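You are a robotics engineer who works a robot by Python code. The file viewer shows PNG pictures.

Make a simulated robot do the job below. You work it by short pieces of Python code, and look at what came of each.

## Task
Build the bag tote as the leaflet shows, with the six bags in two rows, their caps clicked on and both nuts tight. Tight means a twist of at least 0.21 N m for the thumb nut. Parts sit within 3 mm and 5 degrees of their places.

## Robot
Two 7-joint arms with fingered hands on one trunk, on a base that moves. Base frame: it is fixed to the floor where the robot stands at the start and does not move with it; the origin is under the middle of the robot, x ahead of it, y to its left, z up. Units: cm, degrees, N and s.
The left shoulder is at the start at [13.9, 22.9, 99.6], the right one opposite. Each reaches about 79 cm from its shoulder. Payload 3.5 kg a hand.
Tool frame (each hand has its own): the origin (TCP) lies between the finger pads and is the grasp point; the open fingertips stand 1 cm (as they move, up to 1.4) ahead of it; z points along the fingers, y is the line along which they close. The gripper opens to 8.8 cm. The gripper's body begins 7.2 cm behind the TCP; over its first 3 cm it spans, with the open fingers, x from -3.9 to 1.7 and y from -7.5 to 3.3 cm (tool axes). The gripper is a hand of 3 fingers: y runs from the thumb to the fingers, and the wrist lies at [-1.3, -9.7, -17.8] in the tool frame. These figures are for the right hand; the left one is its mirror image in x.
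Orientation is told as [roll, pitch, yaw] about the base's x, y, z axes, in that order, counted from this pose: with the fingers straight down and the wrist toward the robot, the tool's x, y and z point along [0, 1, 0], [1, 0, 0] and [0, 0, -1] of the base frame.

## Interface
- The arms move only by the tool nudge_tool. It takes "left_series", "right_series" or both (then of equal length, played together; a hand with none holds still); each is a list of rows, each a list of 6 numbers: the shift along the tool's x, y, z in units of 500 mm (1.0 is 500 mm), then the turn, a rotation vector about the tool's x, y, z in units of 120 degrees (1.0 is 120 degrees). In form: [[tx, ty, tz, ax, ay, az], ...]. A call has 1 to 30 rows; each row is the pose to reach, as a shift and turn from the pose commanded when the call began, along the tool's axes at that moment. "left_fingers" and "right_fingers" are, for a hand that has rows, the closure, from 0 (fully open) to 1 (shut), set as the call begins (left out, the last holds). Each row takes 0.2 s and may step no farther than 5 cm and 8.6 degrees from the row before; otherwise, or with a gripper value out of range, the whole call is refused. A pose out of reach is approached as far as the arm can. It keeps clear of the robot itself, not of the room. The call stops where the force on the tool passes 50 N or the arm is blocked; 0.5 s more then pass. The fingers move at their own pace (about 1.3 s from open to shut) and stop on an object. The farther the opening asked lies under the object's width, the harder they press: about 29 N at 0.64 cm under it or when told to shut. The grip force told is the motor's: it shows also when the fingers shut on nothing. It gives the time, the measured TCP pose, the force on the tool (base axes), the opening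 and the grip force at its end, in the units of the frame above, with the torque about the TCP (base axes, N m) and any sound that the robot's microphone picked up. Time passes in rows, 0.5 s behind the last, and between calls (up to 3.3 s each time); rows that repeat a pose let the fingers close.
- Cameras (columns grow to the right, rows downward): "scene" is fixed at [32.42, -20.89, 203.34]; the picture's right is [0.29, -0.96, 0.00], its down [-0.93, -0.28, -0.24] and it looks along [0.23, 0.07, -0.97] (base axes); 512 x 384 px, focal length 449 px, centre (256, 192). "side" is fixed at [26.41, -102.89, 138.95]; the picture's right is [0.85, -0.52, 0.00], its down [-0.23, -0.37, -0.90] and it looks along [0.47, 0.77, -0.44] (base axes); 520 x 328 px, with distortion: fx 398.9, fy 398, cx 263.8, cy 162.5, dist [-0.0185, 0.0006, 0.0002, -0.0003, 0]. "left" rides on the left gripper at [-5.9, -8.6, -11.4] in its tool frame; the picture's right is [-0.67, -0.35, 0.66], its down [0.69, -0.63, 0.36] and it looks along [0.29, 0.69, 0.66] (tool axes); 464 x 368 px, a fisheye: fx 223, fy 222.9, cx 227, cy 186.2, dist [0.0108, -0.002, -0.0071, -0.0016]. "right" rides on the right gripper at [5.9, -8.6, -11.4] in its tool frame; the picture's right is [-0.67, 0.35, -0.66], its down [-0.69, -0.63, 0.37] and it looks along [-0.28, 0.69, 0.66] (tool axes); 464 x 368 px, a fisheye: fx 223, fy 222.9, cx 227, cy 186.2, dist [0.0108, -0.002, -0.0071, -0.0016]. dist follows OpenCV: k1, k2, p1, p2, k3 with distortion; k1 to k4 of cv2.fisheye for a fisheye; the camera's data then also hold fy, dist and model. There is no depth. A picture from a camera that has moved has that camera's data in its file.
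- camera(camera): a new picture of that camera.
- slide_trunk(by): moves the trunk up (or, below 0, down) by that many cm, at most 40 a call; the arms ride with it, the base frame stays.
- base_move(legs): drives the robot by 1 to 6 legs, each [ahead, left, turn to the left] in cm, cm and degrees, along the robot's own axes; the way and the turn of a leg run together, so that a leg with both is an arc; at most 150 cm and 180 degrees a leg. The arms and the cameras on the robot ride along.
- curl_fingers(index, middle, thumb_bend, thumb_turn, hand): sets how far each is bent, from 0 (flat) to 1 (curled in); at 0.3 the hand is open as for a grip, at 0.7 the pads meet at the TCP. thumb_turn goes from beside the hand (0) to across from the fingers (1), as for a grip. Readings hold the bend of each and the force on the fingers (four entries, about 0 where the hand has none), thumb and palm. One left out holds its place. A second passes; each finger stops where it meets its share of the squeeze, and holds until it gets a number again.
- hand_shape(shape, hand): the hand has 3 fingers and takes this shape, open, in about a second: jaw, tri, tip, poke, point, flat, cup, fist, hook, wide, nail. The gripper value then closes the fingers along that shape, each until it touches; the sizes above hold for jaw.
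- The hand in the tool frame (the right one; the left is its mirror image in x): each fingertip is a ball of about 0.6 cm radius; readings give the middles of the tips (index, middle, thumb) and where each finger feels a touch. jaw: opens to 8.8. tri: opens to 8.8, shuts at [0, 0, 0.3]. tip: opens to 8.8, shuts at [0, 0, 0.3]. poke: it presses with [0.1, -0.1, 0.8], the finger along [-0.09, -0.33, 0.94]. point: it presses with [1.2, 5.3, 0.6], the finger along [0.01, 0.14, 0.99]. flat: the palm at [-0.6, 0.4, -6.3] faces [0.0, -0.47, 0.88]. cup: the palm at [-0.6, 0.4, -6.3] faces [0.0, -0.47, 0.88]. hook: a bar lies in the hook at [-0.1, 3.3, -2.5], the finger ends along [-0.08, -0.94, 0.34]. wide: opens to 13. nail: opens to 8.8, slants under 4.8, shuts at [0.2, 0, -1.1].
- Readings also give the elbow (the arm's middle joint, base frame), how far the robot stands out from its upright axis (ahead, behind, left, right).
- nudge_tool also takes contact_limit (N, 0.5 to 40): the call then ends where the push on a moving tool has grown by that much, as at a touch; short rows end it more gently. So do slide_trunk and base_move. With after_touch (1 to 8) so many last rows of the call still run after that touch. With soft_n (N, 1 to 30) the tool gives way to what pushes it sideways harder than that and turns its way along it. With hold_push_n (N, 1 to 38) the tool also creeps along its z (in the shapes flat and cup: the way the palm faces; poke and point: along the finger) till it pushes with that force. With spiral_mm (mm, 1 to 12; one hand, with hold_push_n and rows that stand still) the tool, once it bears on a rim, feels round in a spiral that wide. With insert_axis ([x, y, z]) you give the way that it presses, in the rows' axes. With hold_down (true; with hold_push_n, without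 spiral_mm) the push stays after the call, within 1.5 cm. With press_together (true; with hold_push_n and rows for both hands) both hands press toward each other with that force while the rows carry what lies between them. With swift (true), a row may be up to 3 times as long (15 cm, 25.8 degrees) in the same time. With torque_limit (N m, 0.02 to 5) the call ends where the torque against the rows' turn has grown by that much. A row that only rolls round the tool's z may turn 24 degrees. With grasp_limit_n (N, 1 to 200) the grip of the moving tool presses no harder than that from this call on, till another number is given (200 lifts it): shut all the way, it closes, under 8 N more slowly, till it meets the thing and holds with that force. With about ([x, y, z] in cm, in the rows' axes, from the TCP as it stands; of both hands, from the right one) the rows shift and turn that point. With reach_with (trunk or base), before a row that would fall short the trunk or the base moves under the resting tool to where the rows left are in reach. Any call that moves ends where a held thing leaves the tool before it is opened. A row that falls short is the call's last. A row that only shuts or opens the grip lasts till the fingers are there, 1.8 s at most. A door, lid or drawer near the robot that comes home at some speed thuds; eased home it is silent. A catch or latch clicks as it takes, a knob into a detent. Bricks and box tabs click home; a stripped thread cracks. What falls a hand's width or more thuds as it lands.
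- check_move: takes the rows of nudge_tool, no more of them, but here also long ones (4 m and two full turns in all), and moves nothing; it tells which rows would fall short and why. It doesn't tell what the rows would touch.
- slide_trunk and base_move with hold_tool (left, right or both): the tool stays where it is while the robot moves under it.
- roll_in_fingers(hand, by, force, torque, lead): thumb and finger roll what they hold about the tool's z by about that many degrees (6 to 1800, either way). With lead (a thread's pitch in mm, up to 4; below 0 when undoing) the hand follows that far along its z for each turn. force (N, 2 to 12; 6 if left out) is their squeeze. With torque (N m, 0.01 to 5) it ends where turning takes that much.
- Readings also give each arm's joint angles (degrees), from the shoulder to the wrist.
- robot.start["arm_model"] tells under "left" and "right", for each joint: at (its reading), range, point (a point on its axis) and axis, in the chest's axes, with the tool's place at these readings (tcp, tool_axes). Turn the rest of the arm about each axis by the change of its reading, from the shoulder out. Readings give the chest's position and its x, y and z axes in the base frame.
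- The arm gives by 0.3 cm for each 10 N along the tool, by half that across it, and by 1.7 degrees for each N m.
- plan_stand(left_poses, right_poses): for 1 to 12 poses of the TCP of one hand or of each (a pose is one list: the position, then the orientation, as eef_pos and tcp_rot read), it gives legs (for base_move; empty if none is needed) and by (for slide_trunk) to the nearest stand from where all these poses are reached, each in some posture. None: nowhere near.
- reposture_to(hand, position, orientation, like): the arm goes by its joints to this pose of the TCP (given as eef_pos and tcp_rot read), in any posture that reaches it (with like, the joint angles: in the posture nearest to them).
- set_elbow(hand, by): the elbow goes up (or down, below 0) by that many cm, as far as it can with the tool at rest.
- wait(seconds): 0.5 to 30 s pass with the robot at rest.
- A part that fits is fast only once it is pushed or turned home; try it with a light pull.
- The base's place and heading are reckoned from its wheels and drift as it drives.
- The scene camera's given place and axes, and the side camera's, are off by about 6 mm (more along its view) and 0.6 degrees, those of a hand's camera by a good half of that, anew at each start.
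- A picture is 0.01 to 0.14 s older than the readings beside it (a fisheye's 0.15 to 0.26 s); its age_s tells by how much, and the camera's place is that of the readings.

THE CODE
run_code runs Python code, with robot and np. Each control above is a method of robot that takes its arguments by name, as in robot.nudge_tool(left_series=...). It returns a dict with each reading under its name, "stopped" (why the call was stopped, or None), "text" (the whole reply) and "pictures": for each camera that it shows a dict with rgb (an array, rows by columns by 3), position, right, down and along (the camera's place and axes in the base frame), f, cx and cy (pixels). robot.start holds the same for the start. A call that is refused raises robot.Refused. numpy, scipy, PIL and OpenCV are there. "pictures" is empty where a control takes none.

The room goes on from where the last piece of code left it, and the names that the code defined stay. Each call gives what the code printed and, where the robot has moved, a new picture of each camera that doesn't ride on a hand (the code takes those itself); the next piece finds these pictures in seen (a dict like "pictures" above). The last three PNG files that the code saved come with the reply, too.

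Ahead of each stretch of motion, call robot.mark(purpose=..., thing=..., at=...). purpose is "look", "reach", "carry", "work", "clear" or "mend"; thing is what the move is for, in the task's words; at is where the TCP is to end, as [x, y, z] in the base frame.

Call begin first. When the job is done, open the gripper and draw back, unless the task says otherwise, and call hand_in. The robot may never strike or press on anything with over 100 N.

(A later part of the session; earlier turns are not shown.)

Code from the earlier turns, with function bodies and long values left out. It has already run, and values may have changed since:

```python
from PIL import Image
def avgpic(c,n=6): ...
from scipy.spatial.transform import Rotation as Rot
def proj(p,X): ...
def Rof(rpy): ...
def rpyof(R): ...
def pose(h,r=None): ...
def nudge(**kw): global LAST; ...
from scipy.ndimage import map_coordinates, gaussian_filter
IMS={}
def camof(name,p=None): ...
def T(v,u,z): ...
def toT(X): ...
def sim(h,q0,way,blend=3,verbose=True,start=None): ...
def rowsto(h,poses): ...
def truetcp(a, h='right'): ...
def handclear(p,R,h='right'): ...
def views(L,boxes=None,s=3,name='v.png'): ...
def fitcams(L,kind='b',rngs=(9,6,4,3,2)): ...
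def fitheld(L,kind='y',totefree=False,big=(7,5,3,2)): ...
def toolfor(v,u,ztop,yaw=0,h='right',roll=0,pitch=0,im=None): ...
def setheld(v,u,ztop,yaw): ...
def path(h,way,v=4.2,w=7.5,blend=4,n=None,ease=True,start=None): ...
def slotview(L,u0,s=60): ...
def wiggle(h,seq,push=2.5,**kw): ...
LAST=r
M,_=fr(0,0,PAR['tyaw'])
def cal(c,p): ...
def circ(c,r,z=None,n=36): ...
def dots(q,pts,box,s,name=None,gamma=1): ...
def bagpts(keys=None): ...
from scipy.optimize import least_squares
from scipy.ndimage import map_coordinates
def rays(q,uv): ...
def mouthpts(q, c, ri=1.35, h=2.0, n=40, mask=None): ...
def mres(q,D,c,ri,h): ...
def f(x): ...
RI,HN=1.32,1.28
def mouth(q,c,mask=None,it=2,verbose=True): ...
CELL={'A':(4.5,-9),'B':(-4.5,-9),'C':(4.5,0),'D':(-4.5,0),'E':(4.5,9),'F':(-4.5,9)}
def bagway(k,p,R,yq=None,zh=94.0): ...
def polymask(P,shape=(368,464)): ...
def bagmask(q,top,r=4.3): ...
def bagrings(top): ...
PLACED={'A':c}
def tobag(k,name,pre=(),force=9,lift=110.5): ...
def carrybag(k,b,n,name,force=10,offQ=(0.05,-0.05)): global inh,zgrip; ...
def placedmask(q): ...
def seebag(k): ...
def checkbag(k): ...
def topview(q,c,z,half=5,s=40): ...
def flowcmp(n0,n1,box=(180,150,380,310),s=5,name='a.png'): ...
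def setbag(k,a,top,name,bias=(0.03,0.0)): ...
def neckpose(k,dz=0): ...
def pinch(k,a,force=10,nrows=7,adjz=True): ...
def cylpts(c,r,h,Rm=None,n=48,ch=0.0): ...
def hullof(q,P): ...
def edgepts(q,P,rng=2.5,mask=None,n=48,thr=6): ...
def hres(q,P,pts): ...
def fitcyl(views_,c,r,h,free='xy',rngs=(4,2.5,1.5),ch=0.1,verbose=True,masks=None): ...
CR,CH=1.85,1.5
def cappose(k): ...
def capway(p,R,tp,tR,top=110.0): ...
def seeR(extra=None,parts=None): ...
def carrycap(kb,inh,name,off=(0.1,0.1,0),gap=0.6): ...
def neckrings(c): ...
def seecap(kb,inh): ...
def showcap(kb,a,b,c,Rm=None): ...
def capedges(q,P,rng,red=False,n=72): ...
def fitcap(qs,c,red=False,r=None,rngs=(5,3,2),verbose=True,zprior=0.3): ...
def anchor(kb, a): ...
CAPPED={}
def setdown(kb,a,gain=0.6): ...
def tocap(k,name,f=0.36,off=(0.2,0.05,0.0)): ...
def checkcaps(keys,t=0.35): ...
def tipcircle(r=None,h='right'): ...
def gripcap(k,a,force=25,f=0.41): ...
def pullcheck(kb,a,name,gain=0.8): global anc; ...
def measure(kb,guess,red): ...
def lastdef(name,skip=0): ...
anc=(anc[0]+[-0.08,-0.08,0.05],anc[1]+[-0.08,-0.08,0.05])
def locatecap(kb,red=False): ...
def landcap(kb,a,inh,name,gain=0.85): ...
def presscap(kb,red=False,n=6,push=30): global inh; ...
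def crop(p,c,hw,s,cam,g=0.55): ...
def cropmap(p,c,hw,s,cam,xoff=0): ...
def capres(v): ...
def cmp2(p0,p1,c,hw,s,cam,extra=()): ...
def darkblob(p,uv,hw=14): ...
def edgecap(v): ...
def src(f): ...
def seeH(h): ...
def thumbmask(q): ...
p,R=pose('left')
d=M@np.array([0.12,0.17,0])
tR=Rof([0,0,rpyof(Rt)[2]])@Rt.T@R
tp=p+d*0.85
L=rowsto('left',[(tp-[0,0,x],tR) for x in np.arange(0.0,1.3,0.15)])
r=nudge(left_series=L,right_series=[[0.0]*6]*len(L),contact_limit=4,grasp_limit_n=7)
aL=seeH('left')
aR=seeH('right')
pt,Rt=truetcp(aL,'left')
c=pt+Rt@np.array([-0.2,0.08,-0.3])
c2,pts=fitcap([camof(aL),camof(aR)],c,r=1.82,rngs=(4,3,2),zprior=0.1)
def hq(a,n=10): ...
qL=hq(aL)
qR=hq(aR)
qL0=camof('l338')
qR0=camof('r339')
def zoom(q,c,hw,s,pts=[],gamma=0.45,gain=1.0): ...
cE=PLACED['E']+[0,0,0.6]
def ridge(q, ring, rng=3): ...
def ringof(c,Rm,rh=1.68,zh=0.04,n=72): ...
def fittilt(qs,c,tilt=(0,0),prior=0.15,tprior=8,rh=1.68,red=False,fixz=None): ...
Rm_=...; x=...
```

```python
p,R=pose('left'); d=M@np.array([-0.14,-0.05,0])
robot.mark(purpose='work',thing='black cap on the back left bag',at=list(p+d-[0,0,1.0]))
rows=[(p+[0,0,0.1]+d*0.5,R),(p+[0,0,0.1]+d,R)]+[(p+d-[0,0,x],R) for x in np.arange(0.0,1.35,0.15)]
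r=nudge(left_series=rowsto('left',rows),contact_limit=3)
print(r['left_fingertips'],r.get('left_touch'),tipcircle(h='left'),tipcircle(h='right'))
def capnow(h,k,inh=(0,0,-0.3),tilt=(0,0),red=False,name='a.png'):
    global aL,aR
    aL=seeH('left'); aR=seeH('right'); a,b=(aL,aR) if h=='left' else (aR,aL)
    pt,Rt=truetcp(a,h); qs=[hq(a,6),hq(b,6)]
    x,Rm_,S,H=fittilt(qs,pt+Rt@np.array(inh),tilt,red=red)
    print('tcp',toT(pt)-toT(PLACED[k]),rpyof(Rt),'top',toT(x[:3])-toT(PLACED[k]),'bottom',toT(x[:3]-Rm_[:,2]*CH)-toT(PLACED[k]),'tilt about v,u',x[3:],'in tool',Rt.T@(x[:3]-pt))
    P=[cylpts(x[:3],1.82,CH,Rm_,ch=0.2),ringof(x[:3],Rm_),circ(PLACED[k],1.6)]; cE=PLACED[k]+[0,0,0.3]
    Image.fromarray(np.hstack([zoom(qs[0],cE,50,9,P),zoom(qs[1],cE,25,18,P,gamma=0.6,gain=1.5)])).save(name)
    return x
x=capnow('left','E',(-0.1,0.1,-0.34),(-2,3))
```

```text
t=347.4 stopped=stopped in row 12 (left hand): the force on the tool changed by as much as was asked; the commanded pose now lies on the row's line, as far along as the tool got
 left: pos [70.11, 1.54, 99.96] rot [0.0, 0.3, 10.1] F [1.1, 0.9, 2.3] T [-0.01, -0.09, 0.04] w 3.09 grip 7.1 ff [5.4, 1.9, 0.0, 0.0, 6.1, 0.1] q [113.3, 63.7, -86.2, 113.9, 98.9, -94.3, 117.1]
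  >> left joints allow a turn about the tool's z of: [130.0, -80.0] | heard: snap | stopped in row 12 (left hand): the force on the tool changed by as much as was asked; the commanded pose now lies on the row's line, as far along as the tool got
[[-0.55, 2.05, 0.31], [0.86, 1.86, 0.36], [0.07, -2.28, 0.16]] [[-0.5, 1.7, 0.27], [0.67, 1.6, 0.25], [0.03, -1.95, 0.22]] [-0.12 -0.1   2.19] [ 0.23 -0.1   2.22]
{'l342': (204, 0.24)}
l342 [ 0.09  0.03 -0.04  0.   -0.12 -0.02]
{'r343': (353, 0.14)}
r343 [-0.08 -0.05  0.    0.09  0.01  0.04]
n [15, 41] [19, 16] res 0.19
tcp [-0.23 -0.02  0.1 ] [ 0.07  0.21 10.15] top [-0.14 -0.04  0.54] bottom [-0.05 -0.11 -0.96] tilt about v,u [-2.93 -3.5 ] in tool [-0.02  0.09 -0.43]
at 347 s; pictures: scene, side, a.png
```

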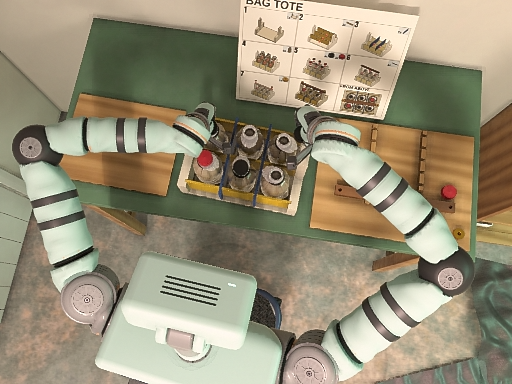

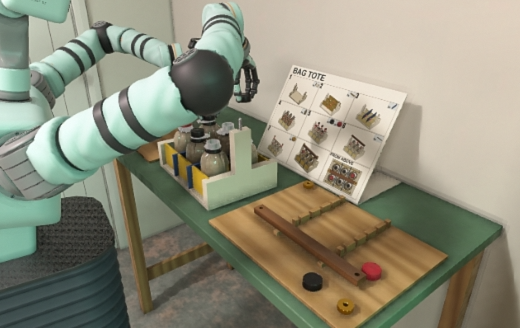

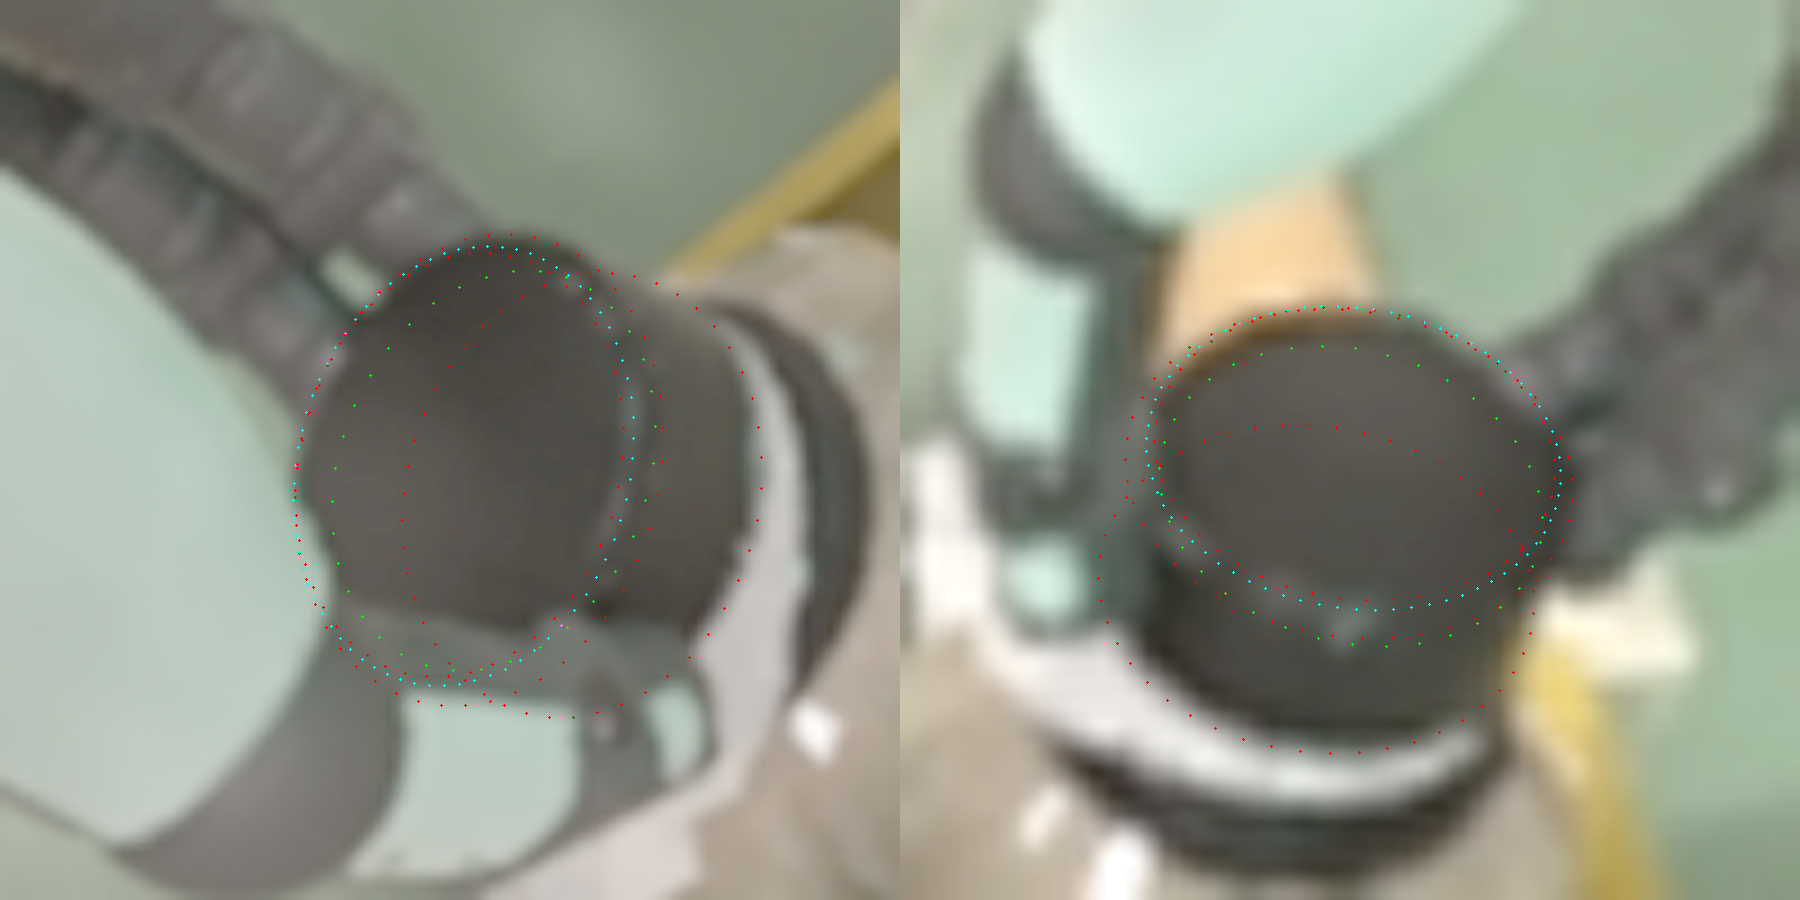

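```python
p,R=pose('left')
robot.mark(purpose='work',thing='black cap on the back left bag',at=list(p-[0,0,0.3]))
d=M@np.array([0.05,0.0,0])
r=nudge(left_series=rowsto('left',[(p+d-[0,0,x],R) for x in np.arange(0.1,0.95,0.12)]),contact_limit=8,grasp_limit_n=15)
print(r['left_fingertips'],r.get('left_touch'),tipcircle(h='left'),tipcircle(h='right'),r['right_finger forces'])
x=capnow('left','E',(-0.05,0.1,-0.45),(0,0))
```

```text
t=349.2 stopped=stopped in row 6 (left hand): the force on the tool changed by as much as was asked; the commanded pose now lies on the row's line, as far along as the tool got
 left: pos [70.17, 1.67, 99.79] rot [-0.1, 0.0, 10.3] F [1.3, 0.1, 2.6] T [0.01, -0.04, 0.02] w 2.94 grip 15.1 ff [11.0, 3.5, 0.1, 0.0, 13.2, 0.1] q [113.1, 63.8, -86.2, 114.0, 98.5, -94.2, 117.3]
  >> left joints allow a turn about the tool's z of: [130.0, -80.0] | stopped in row 6 (left hand): the force on the tool changed by as much as was asked; the commanded pose now lies on the row's line, as far along as the tool got
[[-0.56, 1.94, 0.32], [0.86, 1.86, 0.36], [0.03, -2.32, 0.22]] [[-0.51, 1.57, 0.32], [0.67, 1.55, 0.29], [-0.03, -1.93, 0.19]] [ 0.03 -0.15  2.17] [-0.02 -0.15  2.15] [4.2, 1.8, 0.0, 0.0, 4.8, 0.2]
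{'l344': (212, 0.24)}
l344 [ 0.12 -0.04 -0.18 -0.08 -0.08 -0.03]
{'r345': (346, 0.16)}
r345 [-0.07 -0.04  0.04  0.08 -0.    0.05]
n [15, 43] [15, 14] res 0.13
tcp [-0.24 -0.01  0.01] [-0.04 -0.01 10.4 ] top [-0.04 -0.08  0.55] bottom [-0.05 -0.11 -0.95] tilt about v,u [-0.93  0.36] in tool [-0.09  0.19 -0.54]
at 349 s; pictures: scene, side, a.png
```

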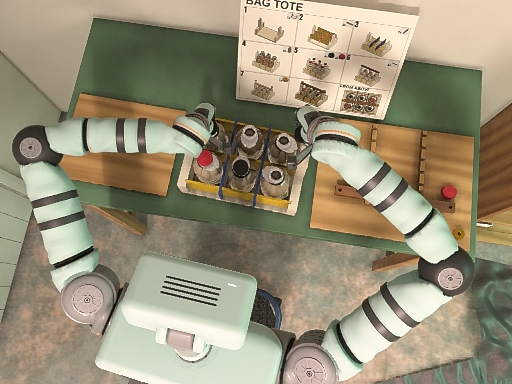

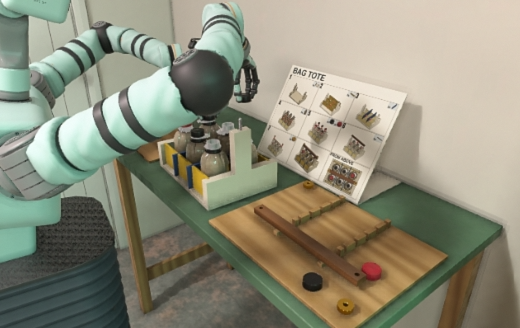

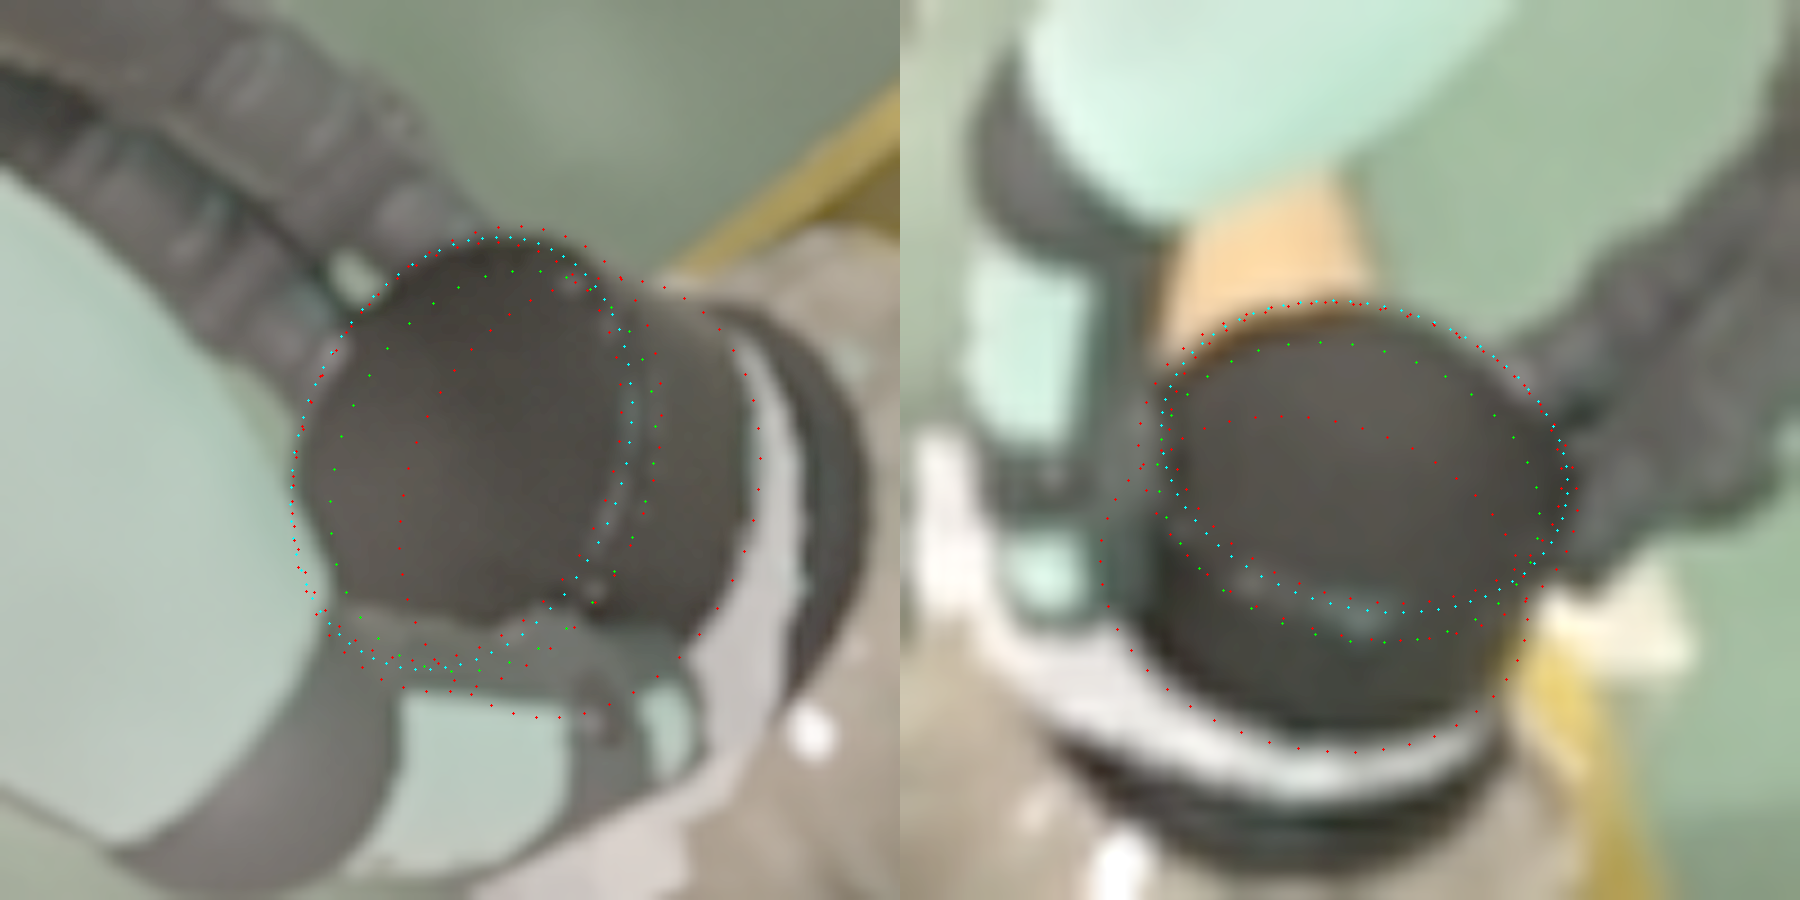

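```python
xF,_,_,_=fittilt([hq(aR,4),hq(aL,4)],CAPPED['D'],(0,0)); print('D for comparison',toT(xF[:3])-toT(PLACED['D']),xF[3:])
def pullH(h,kb,a,name,gain=0.85,z=0.6):
    global anc
    pt,Rt=truetcp(a,h); anc=(Rt.T@(PLACED[kb]-pt), Rt.T@(PLACED[kb]-[0,0,13.7]-pt))
    p,R=pose(h); v,u=CELL[kb]; d=T(v+0.04,u,0)-PLACED[kb]; d[2]=0; d*=gain
    if np.linalg.norm(d)<0.1: d*=0
    robot.mark(purpose='work',thing=name,at=list(p+d))
    r=nudge(**{h+'_series':rowsto(h,[(p+[0,0,z*0.5],R),(p+[0,0,z],R),(p+[0,0,z]+d*0.35,R),(p+[0,0,z]+d*0.7,R),(p+[0,0,z]+d,R),(p+[0,0,z]+d,R),(p+[0,0,z]+d,R)])})
    print('mean force',r.get(h+'_mean force'))
    a=seeH(h); pt,Rt=truetcp(a,h); print('neck',toT(pt+Rt@anc[0]),'foot',toT(pt+Rt@anc[1]),tipcircle(h=h))
    return a
PLACED['E']=PLACED['E']+M@np.array([-0.03,-0.04,0])
a=pullH('left','E',aL,'black cap on the back left bag')
x=capnow('left','E',(-0.05,0.15,-0.4),(0,0))
```

```text
n [35, 31] [2, 8] res 0.12
D for comparison [ 0.05 -0.01  0.28] [ 2.46 -1.84]
t=350.6 stopped=None
 left: pos [70.97, 1.19, 100.24] rot [0.0, 0.1, 10.2] F [0.2, -0.5, -2.7] T [0.0, 0.02, -0.02] w 2.86 grip 14.6 ff [10.2, 2.9, 0.0, 0.1, 12.9, 0.0] q [113.5, 62.5, -86.0, 111.9, 99.2, -94.4, 116.4]
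  >> left joints allow a turn about the tool's z of: [130.0, -80.0]
mean force [0.47, -0.18, -3.0]
{'l346': (202, 0.24)}
l346 [ 0.11 -0.06 -0.12 -0.01 -0.11  0.05]
neck [  4.66   9.07 100.28] foot [ 4.64  9.1  86.58] [ 0.04 -0.13  2.16]
{'l347': (202, 0.24)}
l347 [ 0.11 -0.06 -0.12 -0.01 -0.11  0.05]
{'r348': (348, 0.16)}
r348 [-0.07 -0.04 -0.    0.1   0.02  0.05]
n [14, 41] [19, 16] res 0.22
tcp [ 0.64 -0.48  0.45] [ 0.11  0.04 10.22] top [ 0.57 -0.56  0.88] bottom [ 0.56 -0.62 -0.62] tilt about v,u [-2.27  0.5 ] in tool [-0.07 -0.07 -0.43]
at 351 s; pictures: scene, side, a.png
```

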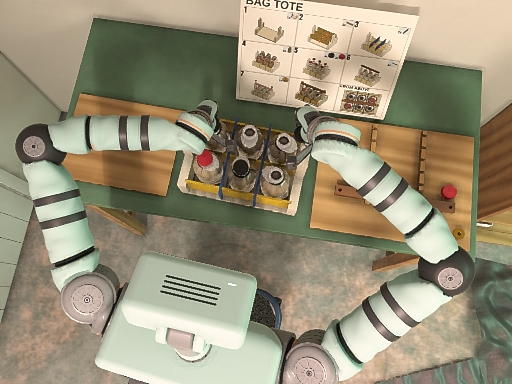

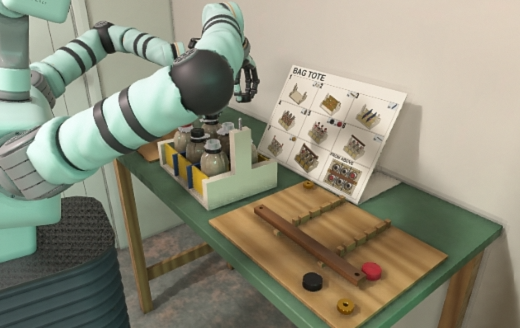

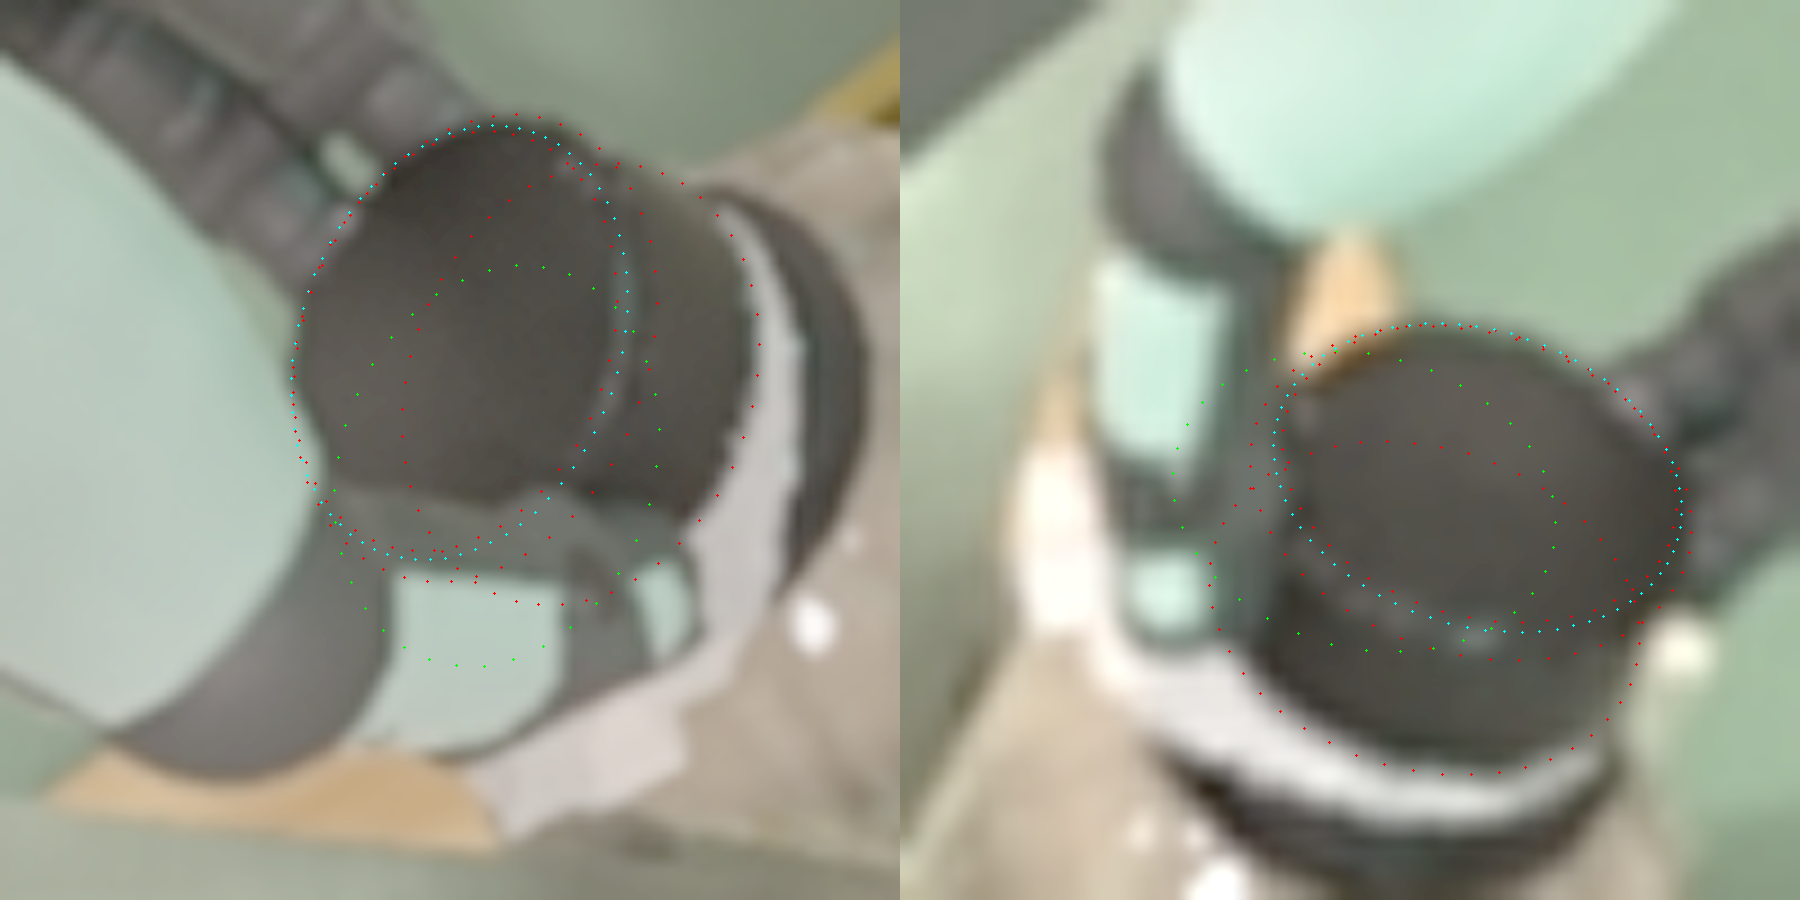

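```python
p,R=pose('left')
robot.mark(purpose='carry',thing='back left bag',at=list(p-[0,0,0.45]))
r=nudge(left_series=rowsto('left',[(p-[0,0,x],R) for x in np.arange(0.12,1.1,0.12)]),contact_limit=7)
x=capnow('left','E',(-0.05,0.1,-0.5),(0,0)); pt,Rt=truetcp(aL,'left'); print('neck',toT(pt+Rt@anc[0]),'cap',toT(x[:3]), tipcircle())
Image.fromarray(np.hstack([zoom(camof(aL),T(4.5,9,95),90,5,[circ(T(4.5,9,92.7),3.6),circ(T(4.5,9,97.9),1.75)],gamma=0.7),zoom(camof(aR),T(4.5,9,95),45,10,[circ(T(4.5,9,92.7),3.6),circ(T(4.5,9,97.9),1.75)],gamma=0.7)])).save('b.png')
```

```text
t=353.0 stopped=stopped in row 9 (left hand): the force on the tool changed by as much as was asked; the commanded pose now lies on the row's line, as far along as the tool got
 left: pos [70.86, 1.22, 99.87] rot [-0.1, 0.0, 10.2] F [-0.2, 0.3, 2.0] T [-0.01, -0.05, -0.03] w 2.86 grip 15.2 ff [10.8, 3.5, 0.0, 0.0, 14.0, 0.0] q [113.1, 62.4, -86.1, 112.2, 98.5, -94.1, 116.8]
  >> left joints allow a turn about the tool's z of: [130.0, -80.0] | stopped in row 9 (left hand): the force on the tool changed by as much as was asked; the commanded pose now lies on the row's line, as far along as the tool got
{'l349': (190, 0.23)}
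l349 [ 0.09 -0.09 -0.05 -0.01 -0.11  0.02]
{'r350': (351, 0.14)}
r350 [-0.07 -0.04  0.06  0.08 -0.    0.05]
n [14, 39] [14, 14] res 0.18
tcp [ 0.6  -0.42  0.05] [-0.01 -0.07 10.23] top [ 0.48 -0.55  0.55] bottom [ 0.5  -0.6  -0.95] tilt about v,u [-2.07 -0.52] in tool [-0.11 -0.13 -0.5 ]
neck [ 4.63  9.12 99.88] cap [  4.3    9.02 100.39] [-0.02 -0.15  2.15]
at 353 s; pictures: scene, side, a.png, b.png
```

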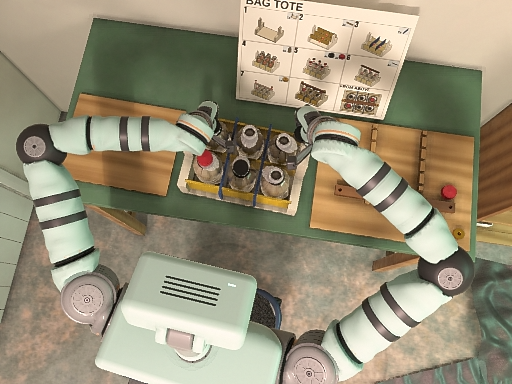

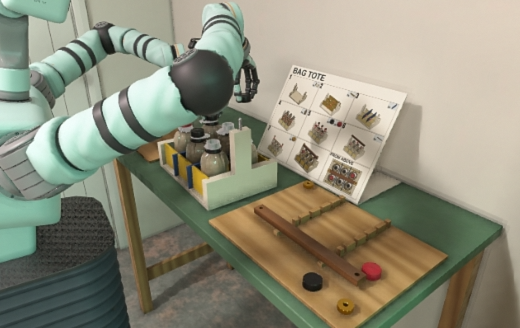

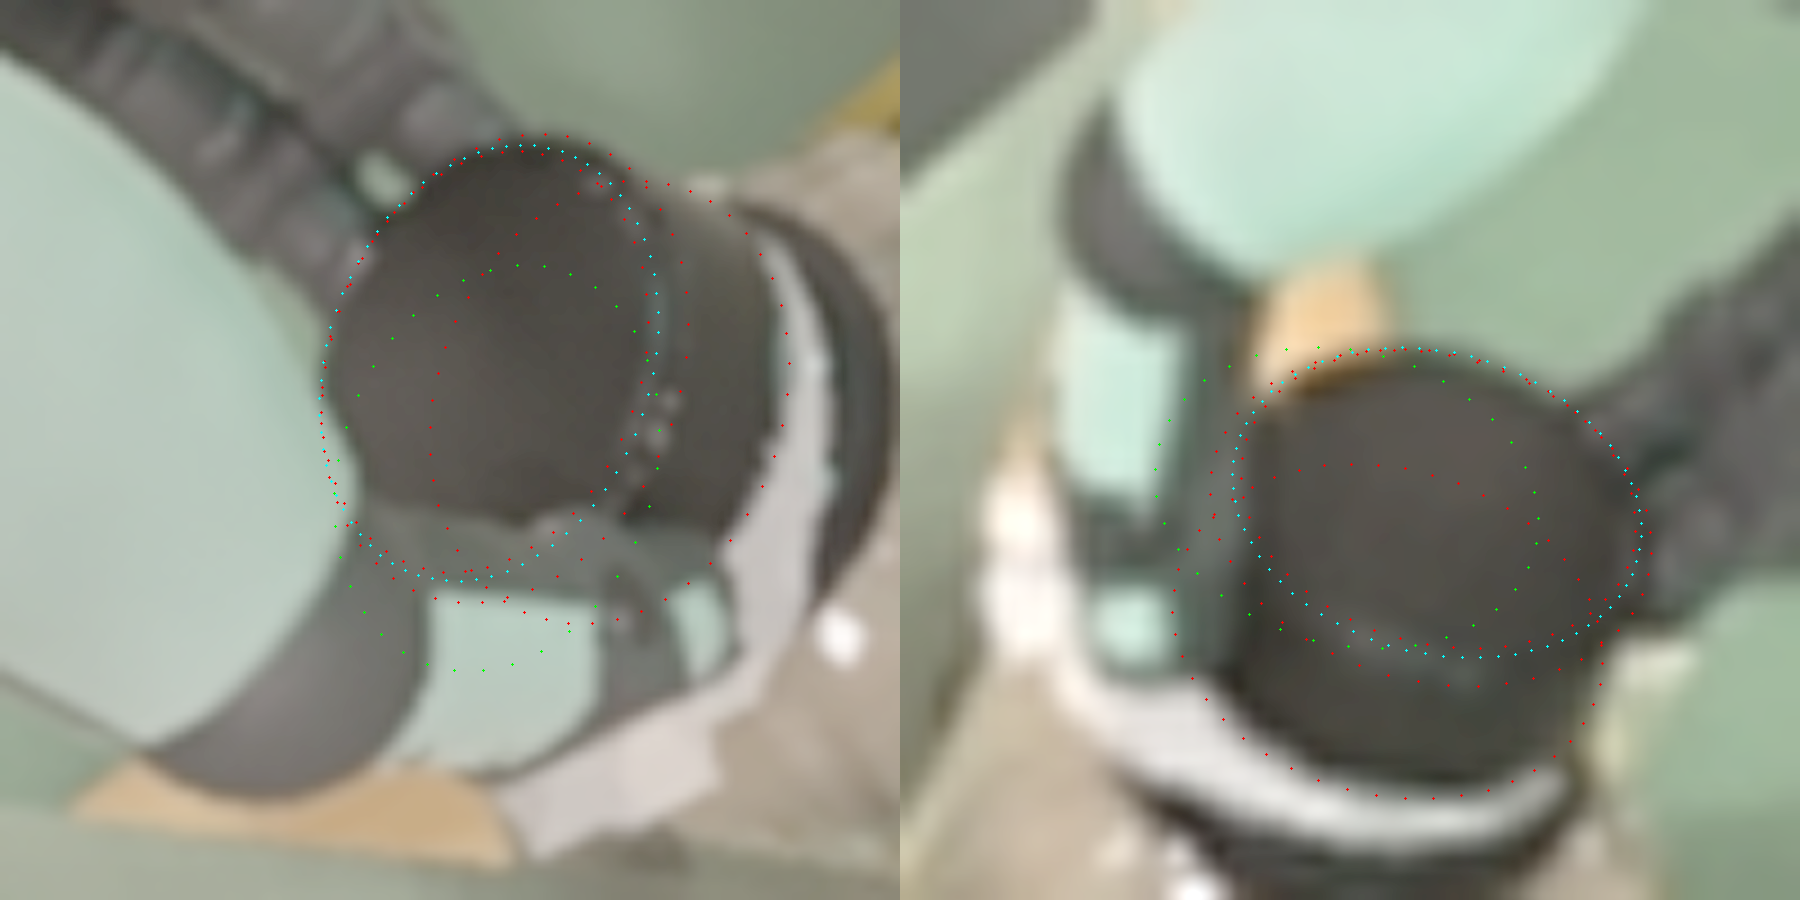

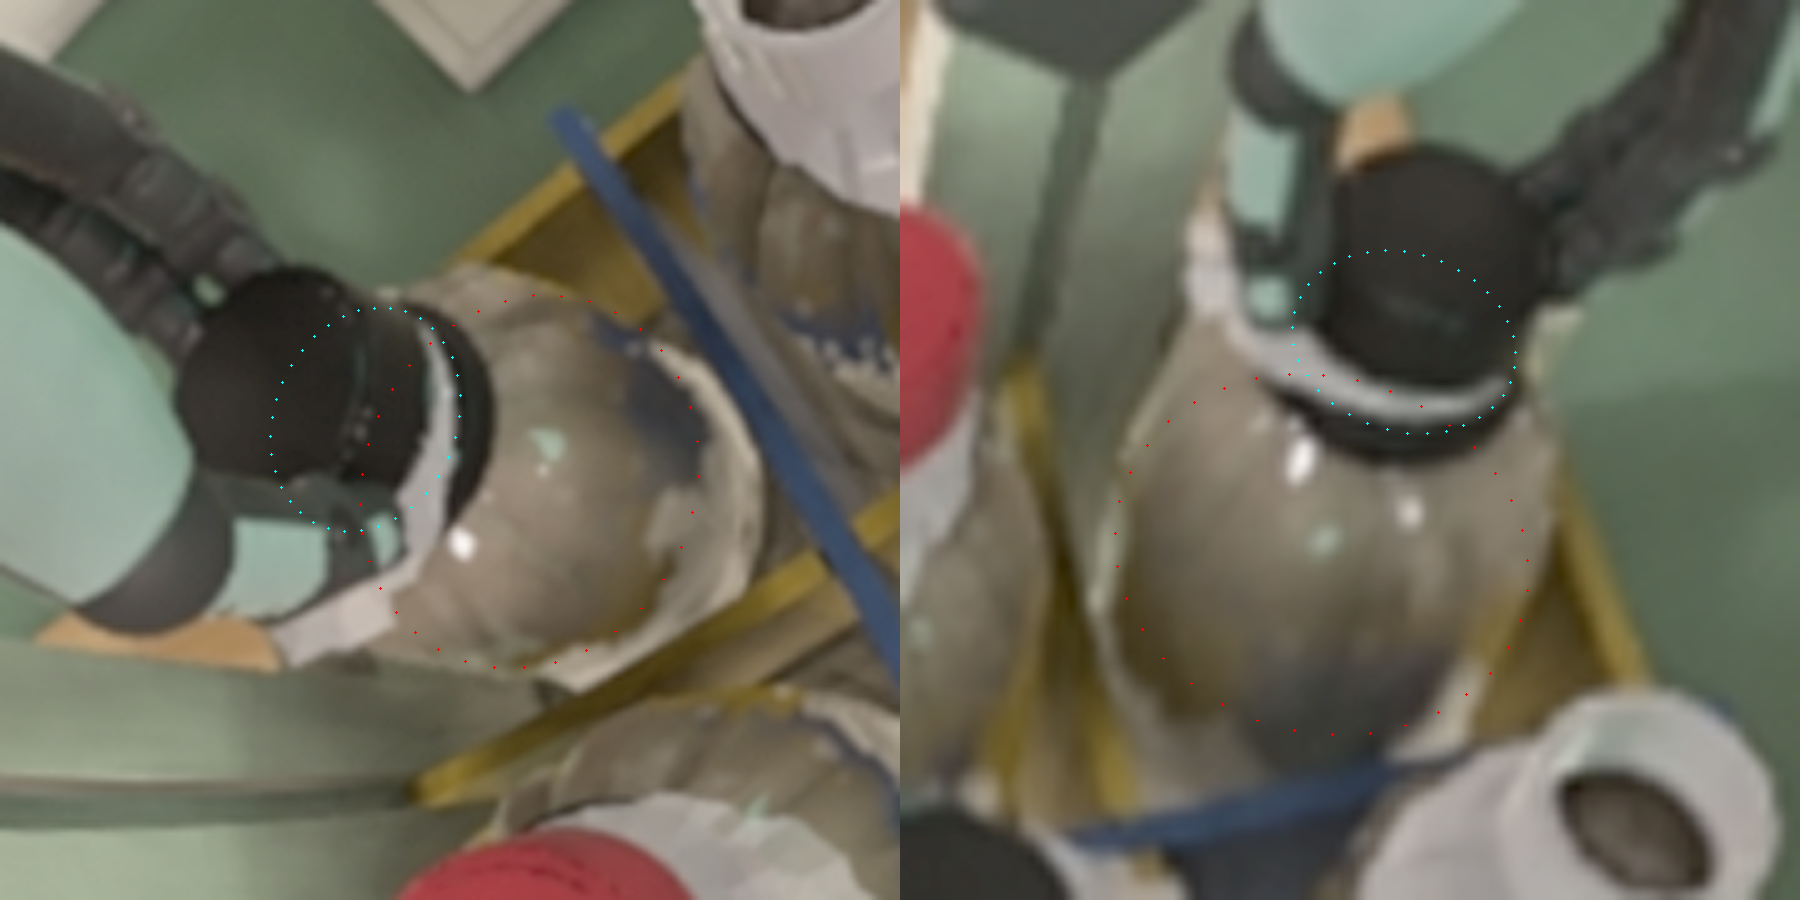

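```python
PLACED['E']=T(4.45,9.05,99.84)
p,R=pose('left'); tR=Rof([0,0,5]); g=np.r_[PLACED['F'][:2],99.9]-tR@[0.05,0.0,0]
way=[(p+[0,0,3.4],R),(g+[0,0,3.4],tR),(g+[0,0,1.6],tR)]
sim('left',LAST['left_joint angles'],way,blend=1.5)
for w_ in way+[(g,tR)]: print(handclear(w_[0],w_[1],'left'))
robot.mark(purpose='reach',thing='front left bag, to centre it',at=list(g))
rows=path('left',way,v=2.2,blend=1.5)
r=nudge(left_series=[[0.0]*6]*2+rows+[rows[-1]],left_fingers=0.38)
aL=seeH('left'); aR=seeH('right'); sc=cal('scene',avgpic('scene',6)); qL=hq(aL,5); qR=hq(aR,5)
def capfit(k,qs,t=0.35,freez=False,name=None):
    red=k in 'AF'; c=PLACED[k]+[0,0,t]
    for rg in (2.5,1.5):
        pts=[capedges(q,cylpts(c,CR,1.45,ch=0.2),rg,red) for q in qs]
        f=lambda v:np.concatenate([hres(q,cylpts(np.r_[v[:2],v[3] if freez else c[2]],v[2],1.45,ch=0.2),p) for q,p in zip(qs,pts) if len(p)]+[[(v[2]-1.8)*5,(v[3]-c[2])*0.5]])
        s=least_squares(f,np.r_[c[:2],1.8,c[2]],loss='cauchy',f_scale=0.3,diff_step=1e-5); c=np.r_[s.x[:2],s.x[3] if freez else c[2]]
    e=toT(c)[:2]-CELL[k]; print(k,'cap at',toT(c),'err',e,round(float(np.hypot(*e)),2),'r',round(s.x[2],2),[len(p) for p in pts])
    return c
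Image.fromarray(np.hstack([qL['rgb'],qR['rgb']])).resize((1856,736),Image.BICUBIC).save('b.png')
for k in 'EFD':
    capfit(k,[sc,qR]); capfit(k,[sc,qR],freez=True)
print(tipcircle())
```

```text
[119.  68. -86. 130. 105. -98. 125.] elbow [ 46.57  28.73 123.54] min clear [23.2 15.2 10.3  9.1] margin 14
{'knuckle': 5.0, 'palm': 4.2, 'flange': 6.9, 'wrist': 11.4, 'cam': 12.5}
{'knuckle': 3.2, 'palm': 7.0, 'flange': 11.2, 'wrist': 15.8, 'cam': 15.9}
{'knuckle': 2.5, 'palm': 5.8, 'flange': 10.1, 'wrist': 14.5, 'cam': 14.8}
{'knuckle': 1.6, 'palm': 4.6, 'flange': 8.9, 'wrist': 13.5, 'cam': 14.0}
t=356.7 stopped=None
 left: pos [62.26, 0.35, 101.4] rot [0.0, 0.2, 5.1] F [0.4, -0.5, -0.4] T [0.03, -0.01, 0.02] w 5.34 grip 0.1 ff [0.0, 0.0, 0.1, 0.0, 0.1, 0.0] q [119.0, 68.3, -85.5, 130.0, 104.3, -97.7, 125.4]
  >> left joints allow a turn about the tool's z of: [130.0, -80.0]
{'l351': (212, 0.2)}
l351 [ 0.15  0.01 -0.13  0.01  0.03  0.  ]
{'r352': (365, 0.15)}
r352 [-0.08 -0.03  0.01  0.1   0.02  0.04]
E cap at [  4.4    9.11 100.19] err [-0.1   0.11] 0.15 r 1.85 [31, 67]
E cap at [  4.31   8.97 100.37] err [-0.19 -0.03] 0.19 r 1.84 [29, 67]
F cap at [ -4.12   8.98 100.19] err [ 0.38 -0.02] 0.38 r 1.86 [39, 61]
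F cap at [ -4.09   9.05 100.11] err [0.41 0.05] 0.41 r 1.87 [36, 61]
D cap at [ -4.59  -0.06 100.19] err [-0.09 -0.06] 0.11 r 1.83 [35, 39]
D cap at [ -4.58  -0.05 100.16] err [-0.08 -0.05] 0.1 r 1.83 [36, 38]
[ 0.05 -0.14  2.16]
at 357 s; pictures: scene, side, b.png
```

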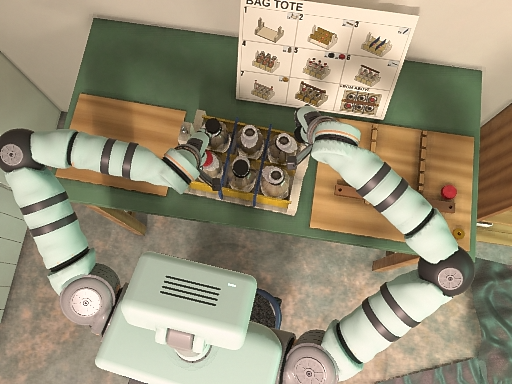

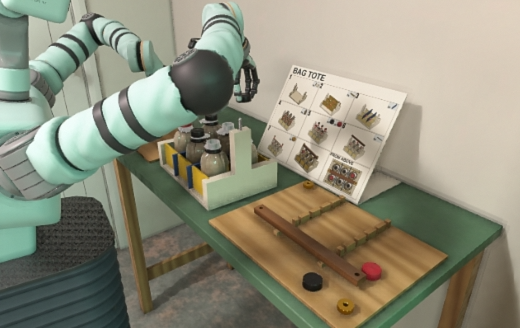

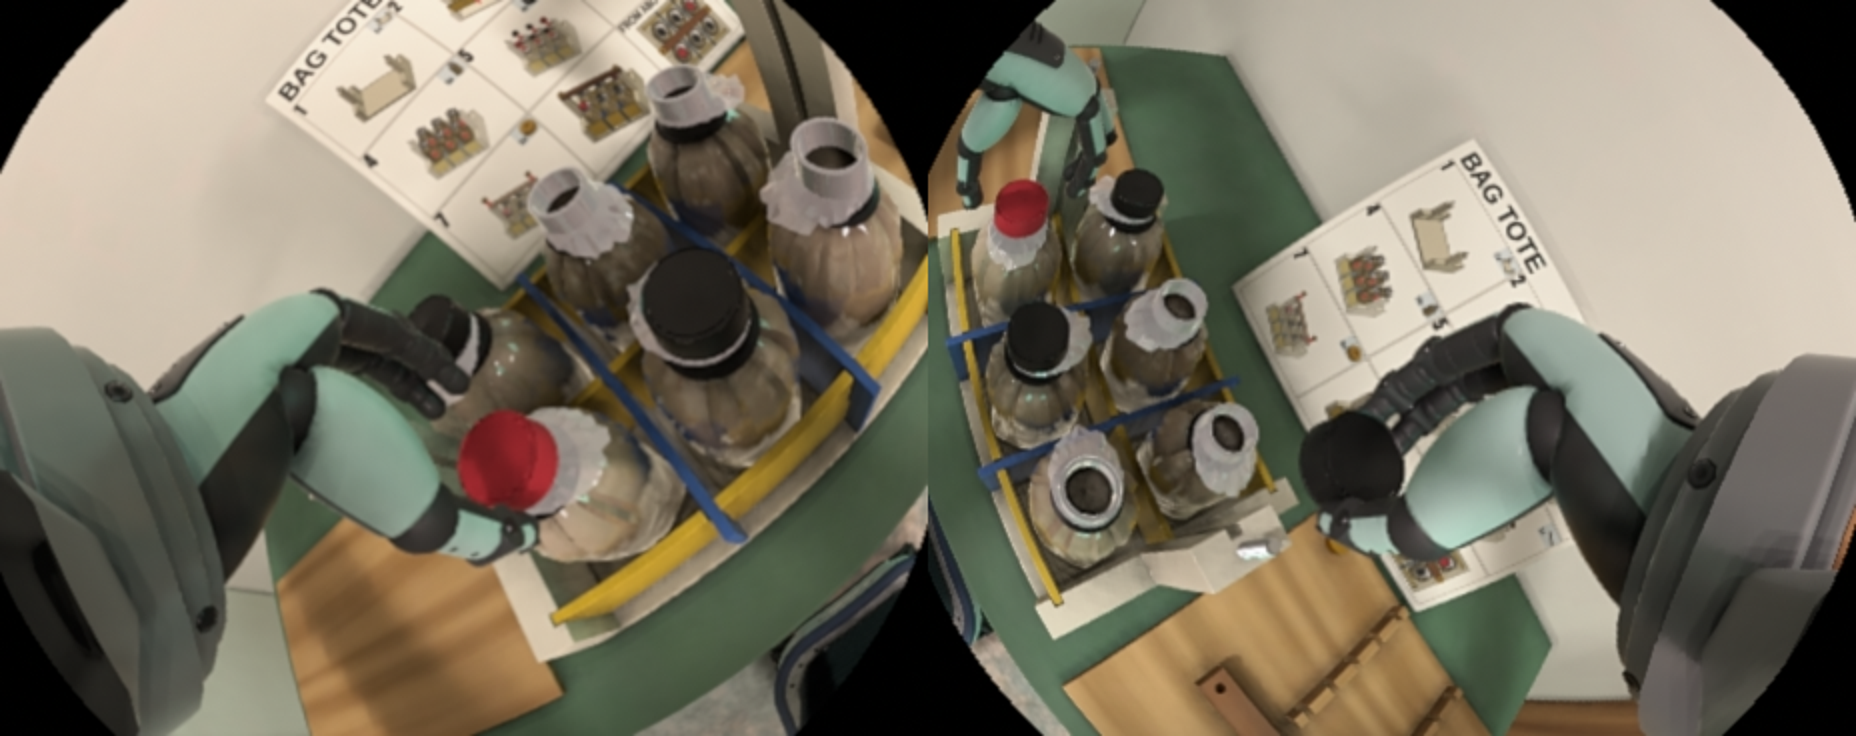

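```python
sd_=cal('side',avgpic('side',10)); qR=hq(aR,10); qL=hq(aL,10); sc=cal('scene',avgpic('scene',10))
CZ={}
for k,qs in (('E',[sc,qR,qL]),('E',[sc,qR,sd_]),('D',[sc,qR,qL]),('F',[qR,qL]),('F',[sc,qR,qL])):
    CZ[k]=capfit(k,qs,freez=True)
ims=[]
for k in 'EDF':
    c=CZ[k]; P=[cylpts(c,1.83,1.45,ch=0.2,n=36),circ(np.r_[c[:2],97.9],1.9),circ(np.r_[c[:2],97.3],1.9)]
    ims.append(np.vstack([zoom(qR,c-[0,0,1.5],27,10,P,gamma=0.7),zoom(sd_,c-[0,0,1.5],15,18,P,gamma=0.7),zoom(sc,c-[0,0,1.],15,18,P,gamma=0.7)]))
Image.fromarray(np.hstack(ims)).save('a.png')
```

```text
E cap at [  4.34   9.02 100.31] err [-0.16  0.02] 0.17 r 1.85 [27, 67, 23]
E cap at [  4.34   9.01 100.32] err [-0.16  0.01] 0.16 r 1.84 [27, 67, 22]
D cap at [ -4.59  -0.03 100.12] err [-0.09 -0.03] 0.09 r 1.84 [36, 39, 38]
F cap at [ -4.11   8.98 100.18] err [ 0.39 -0.02] 0.39 r 1.88 [62, 44]
F cap at [ -4.12   8.98 100.18] err [ 0.38 -0.02] 0.38 r 1.88 [39, 62, 44]
at 357 s; pictures: a.png
```

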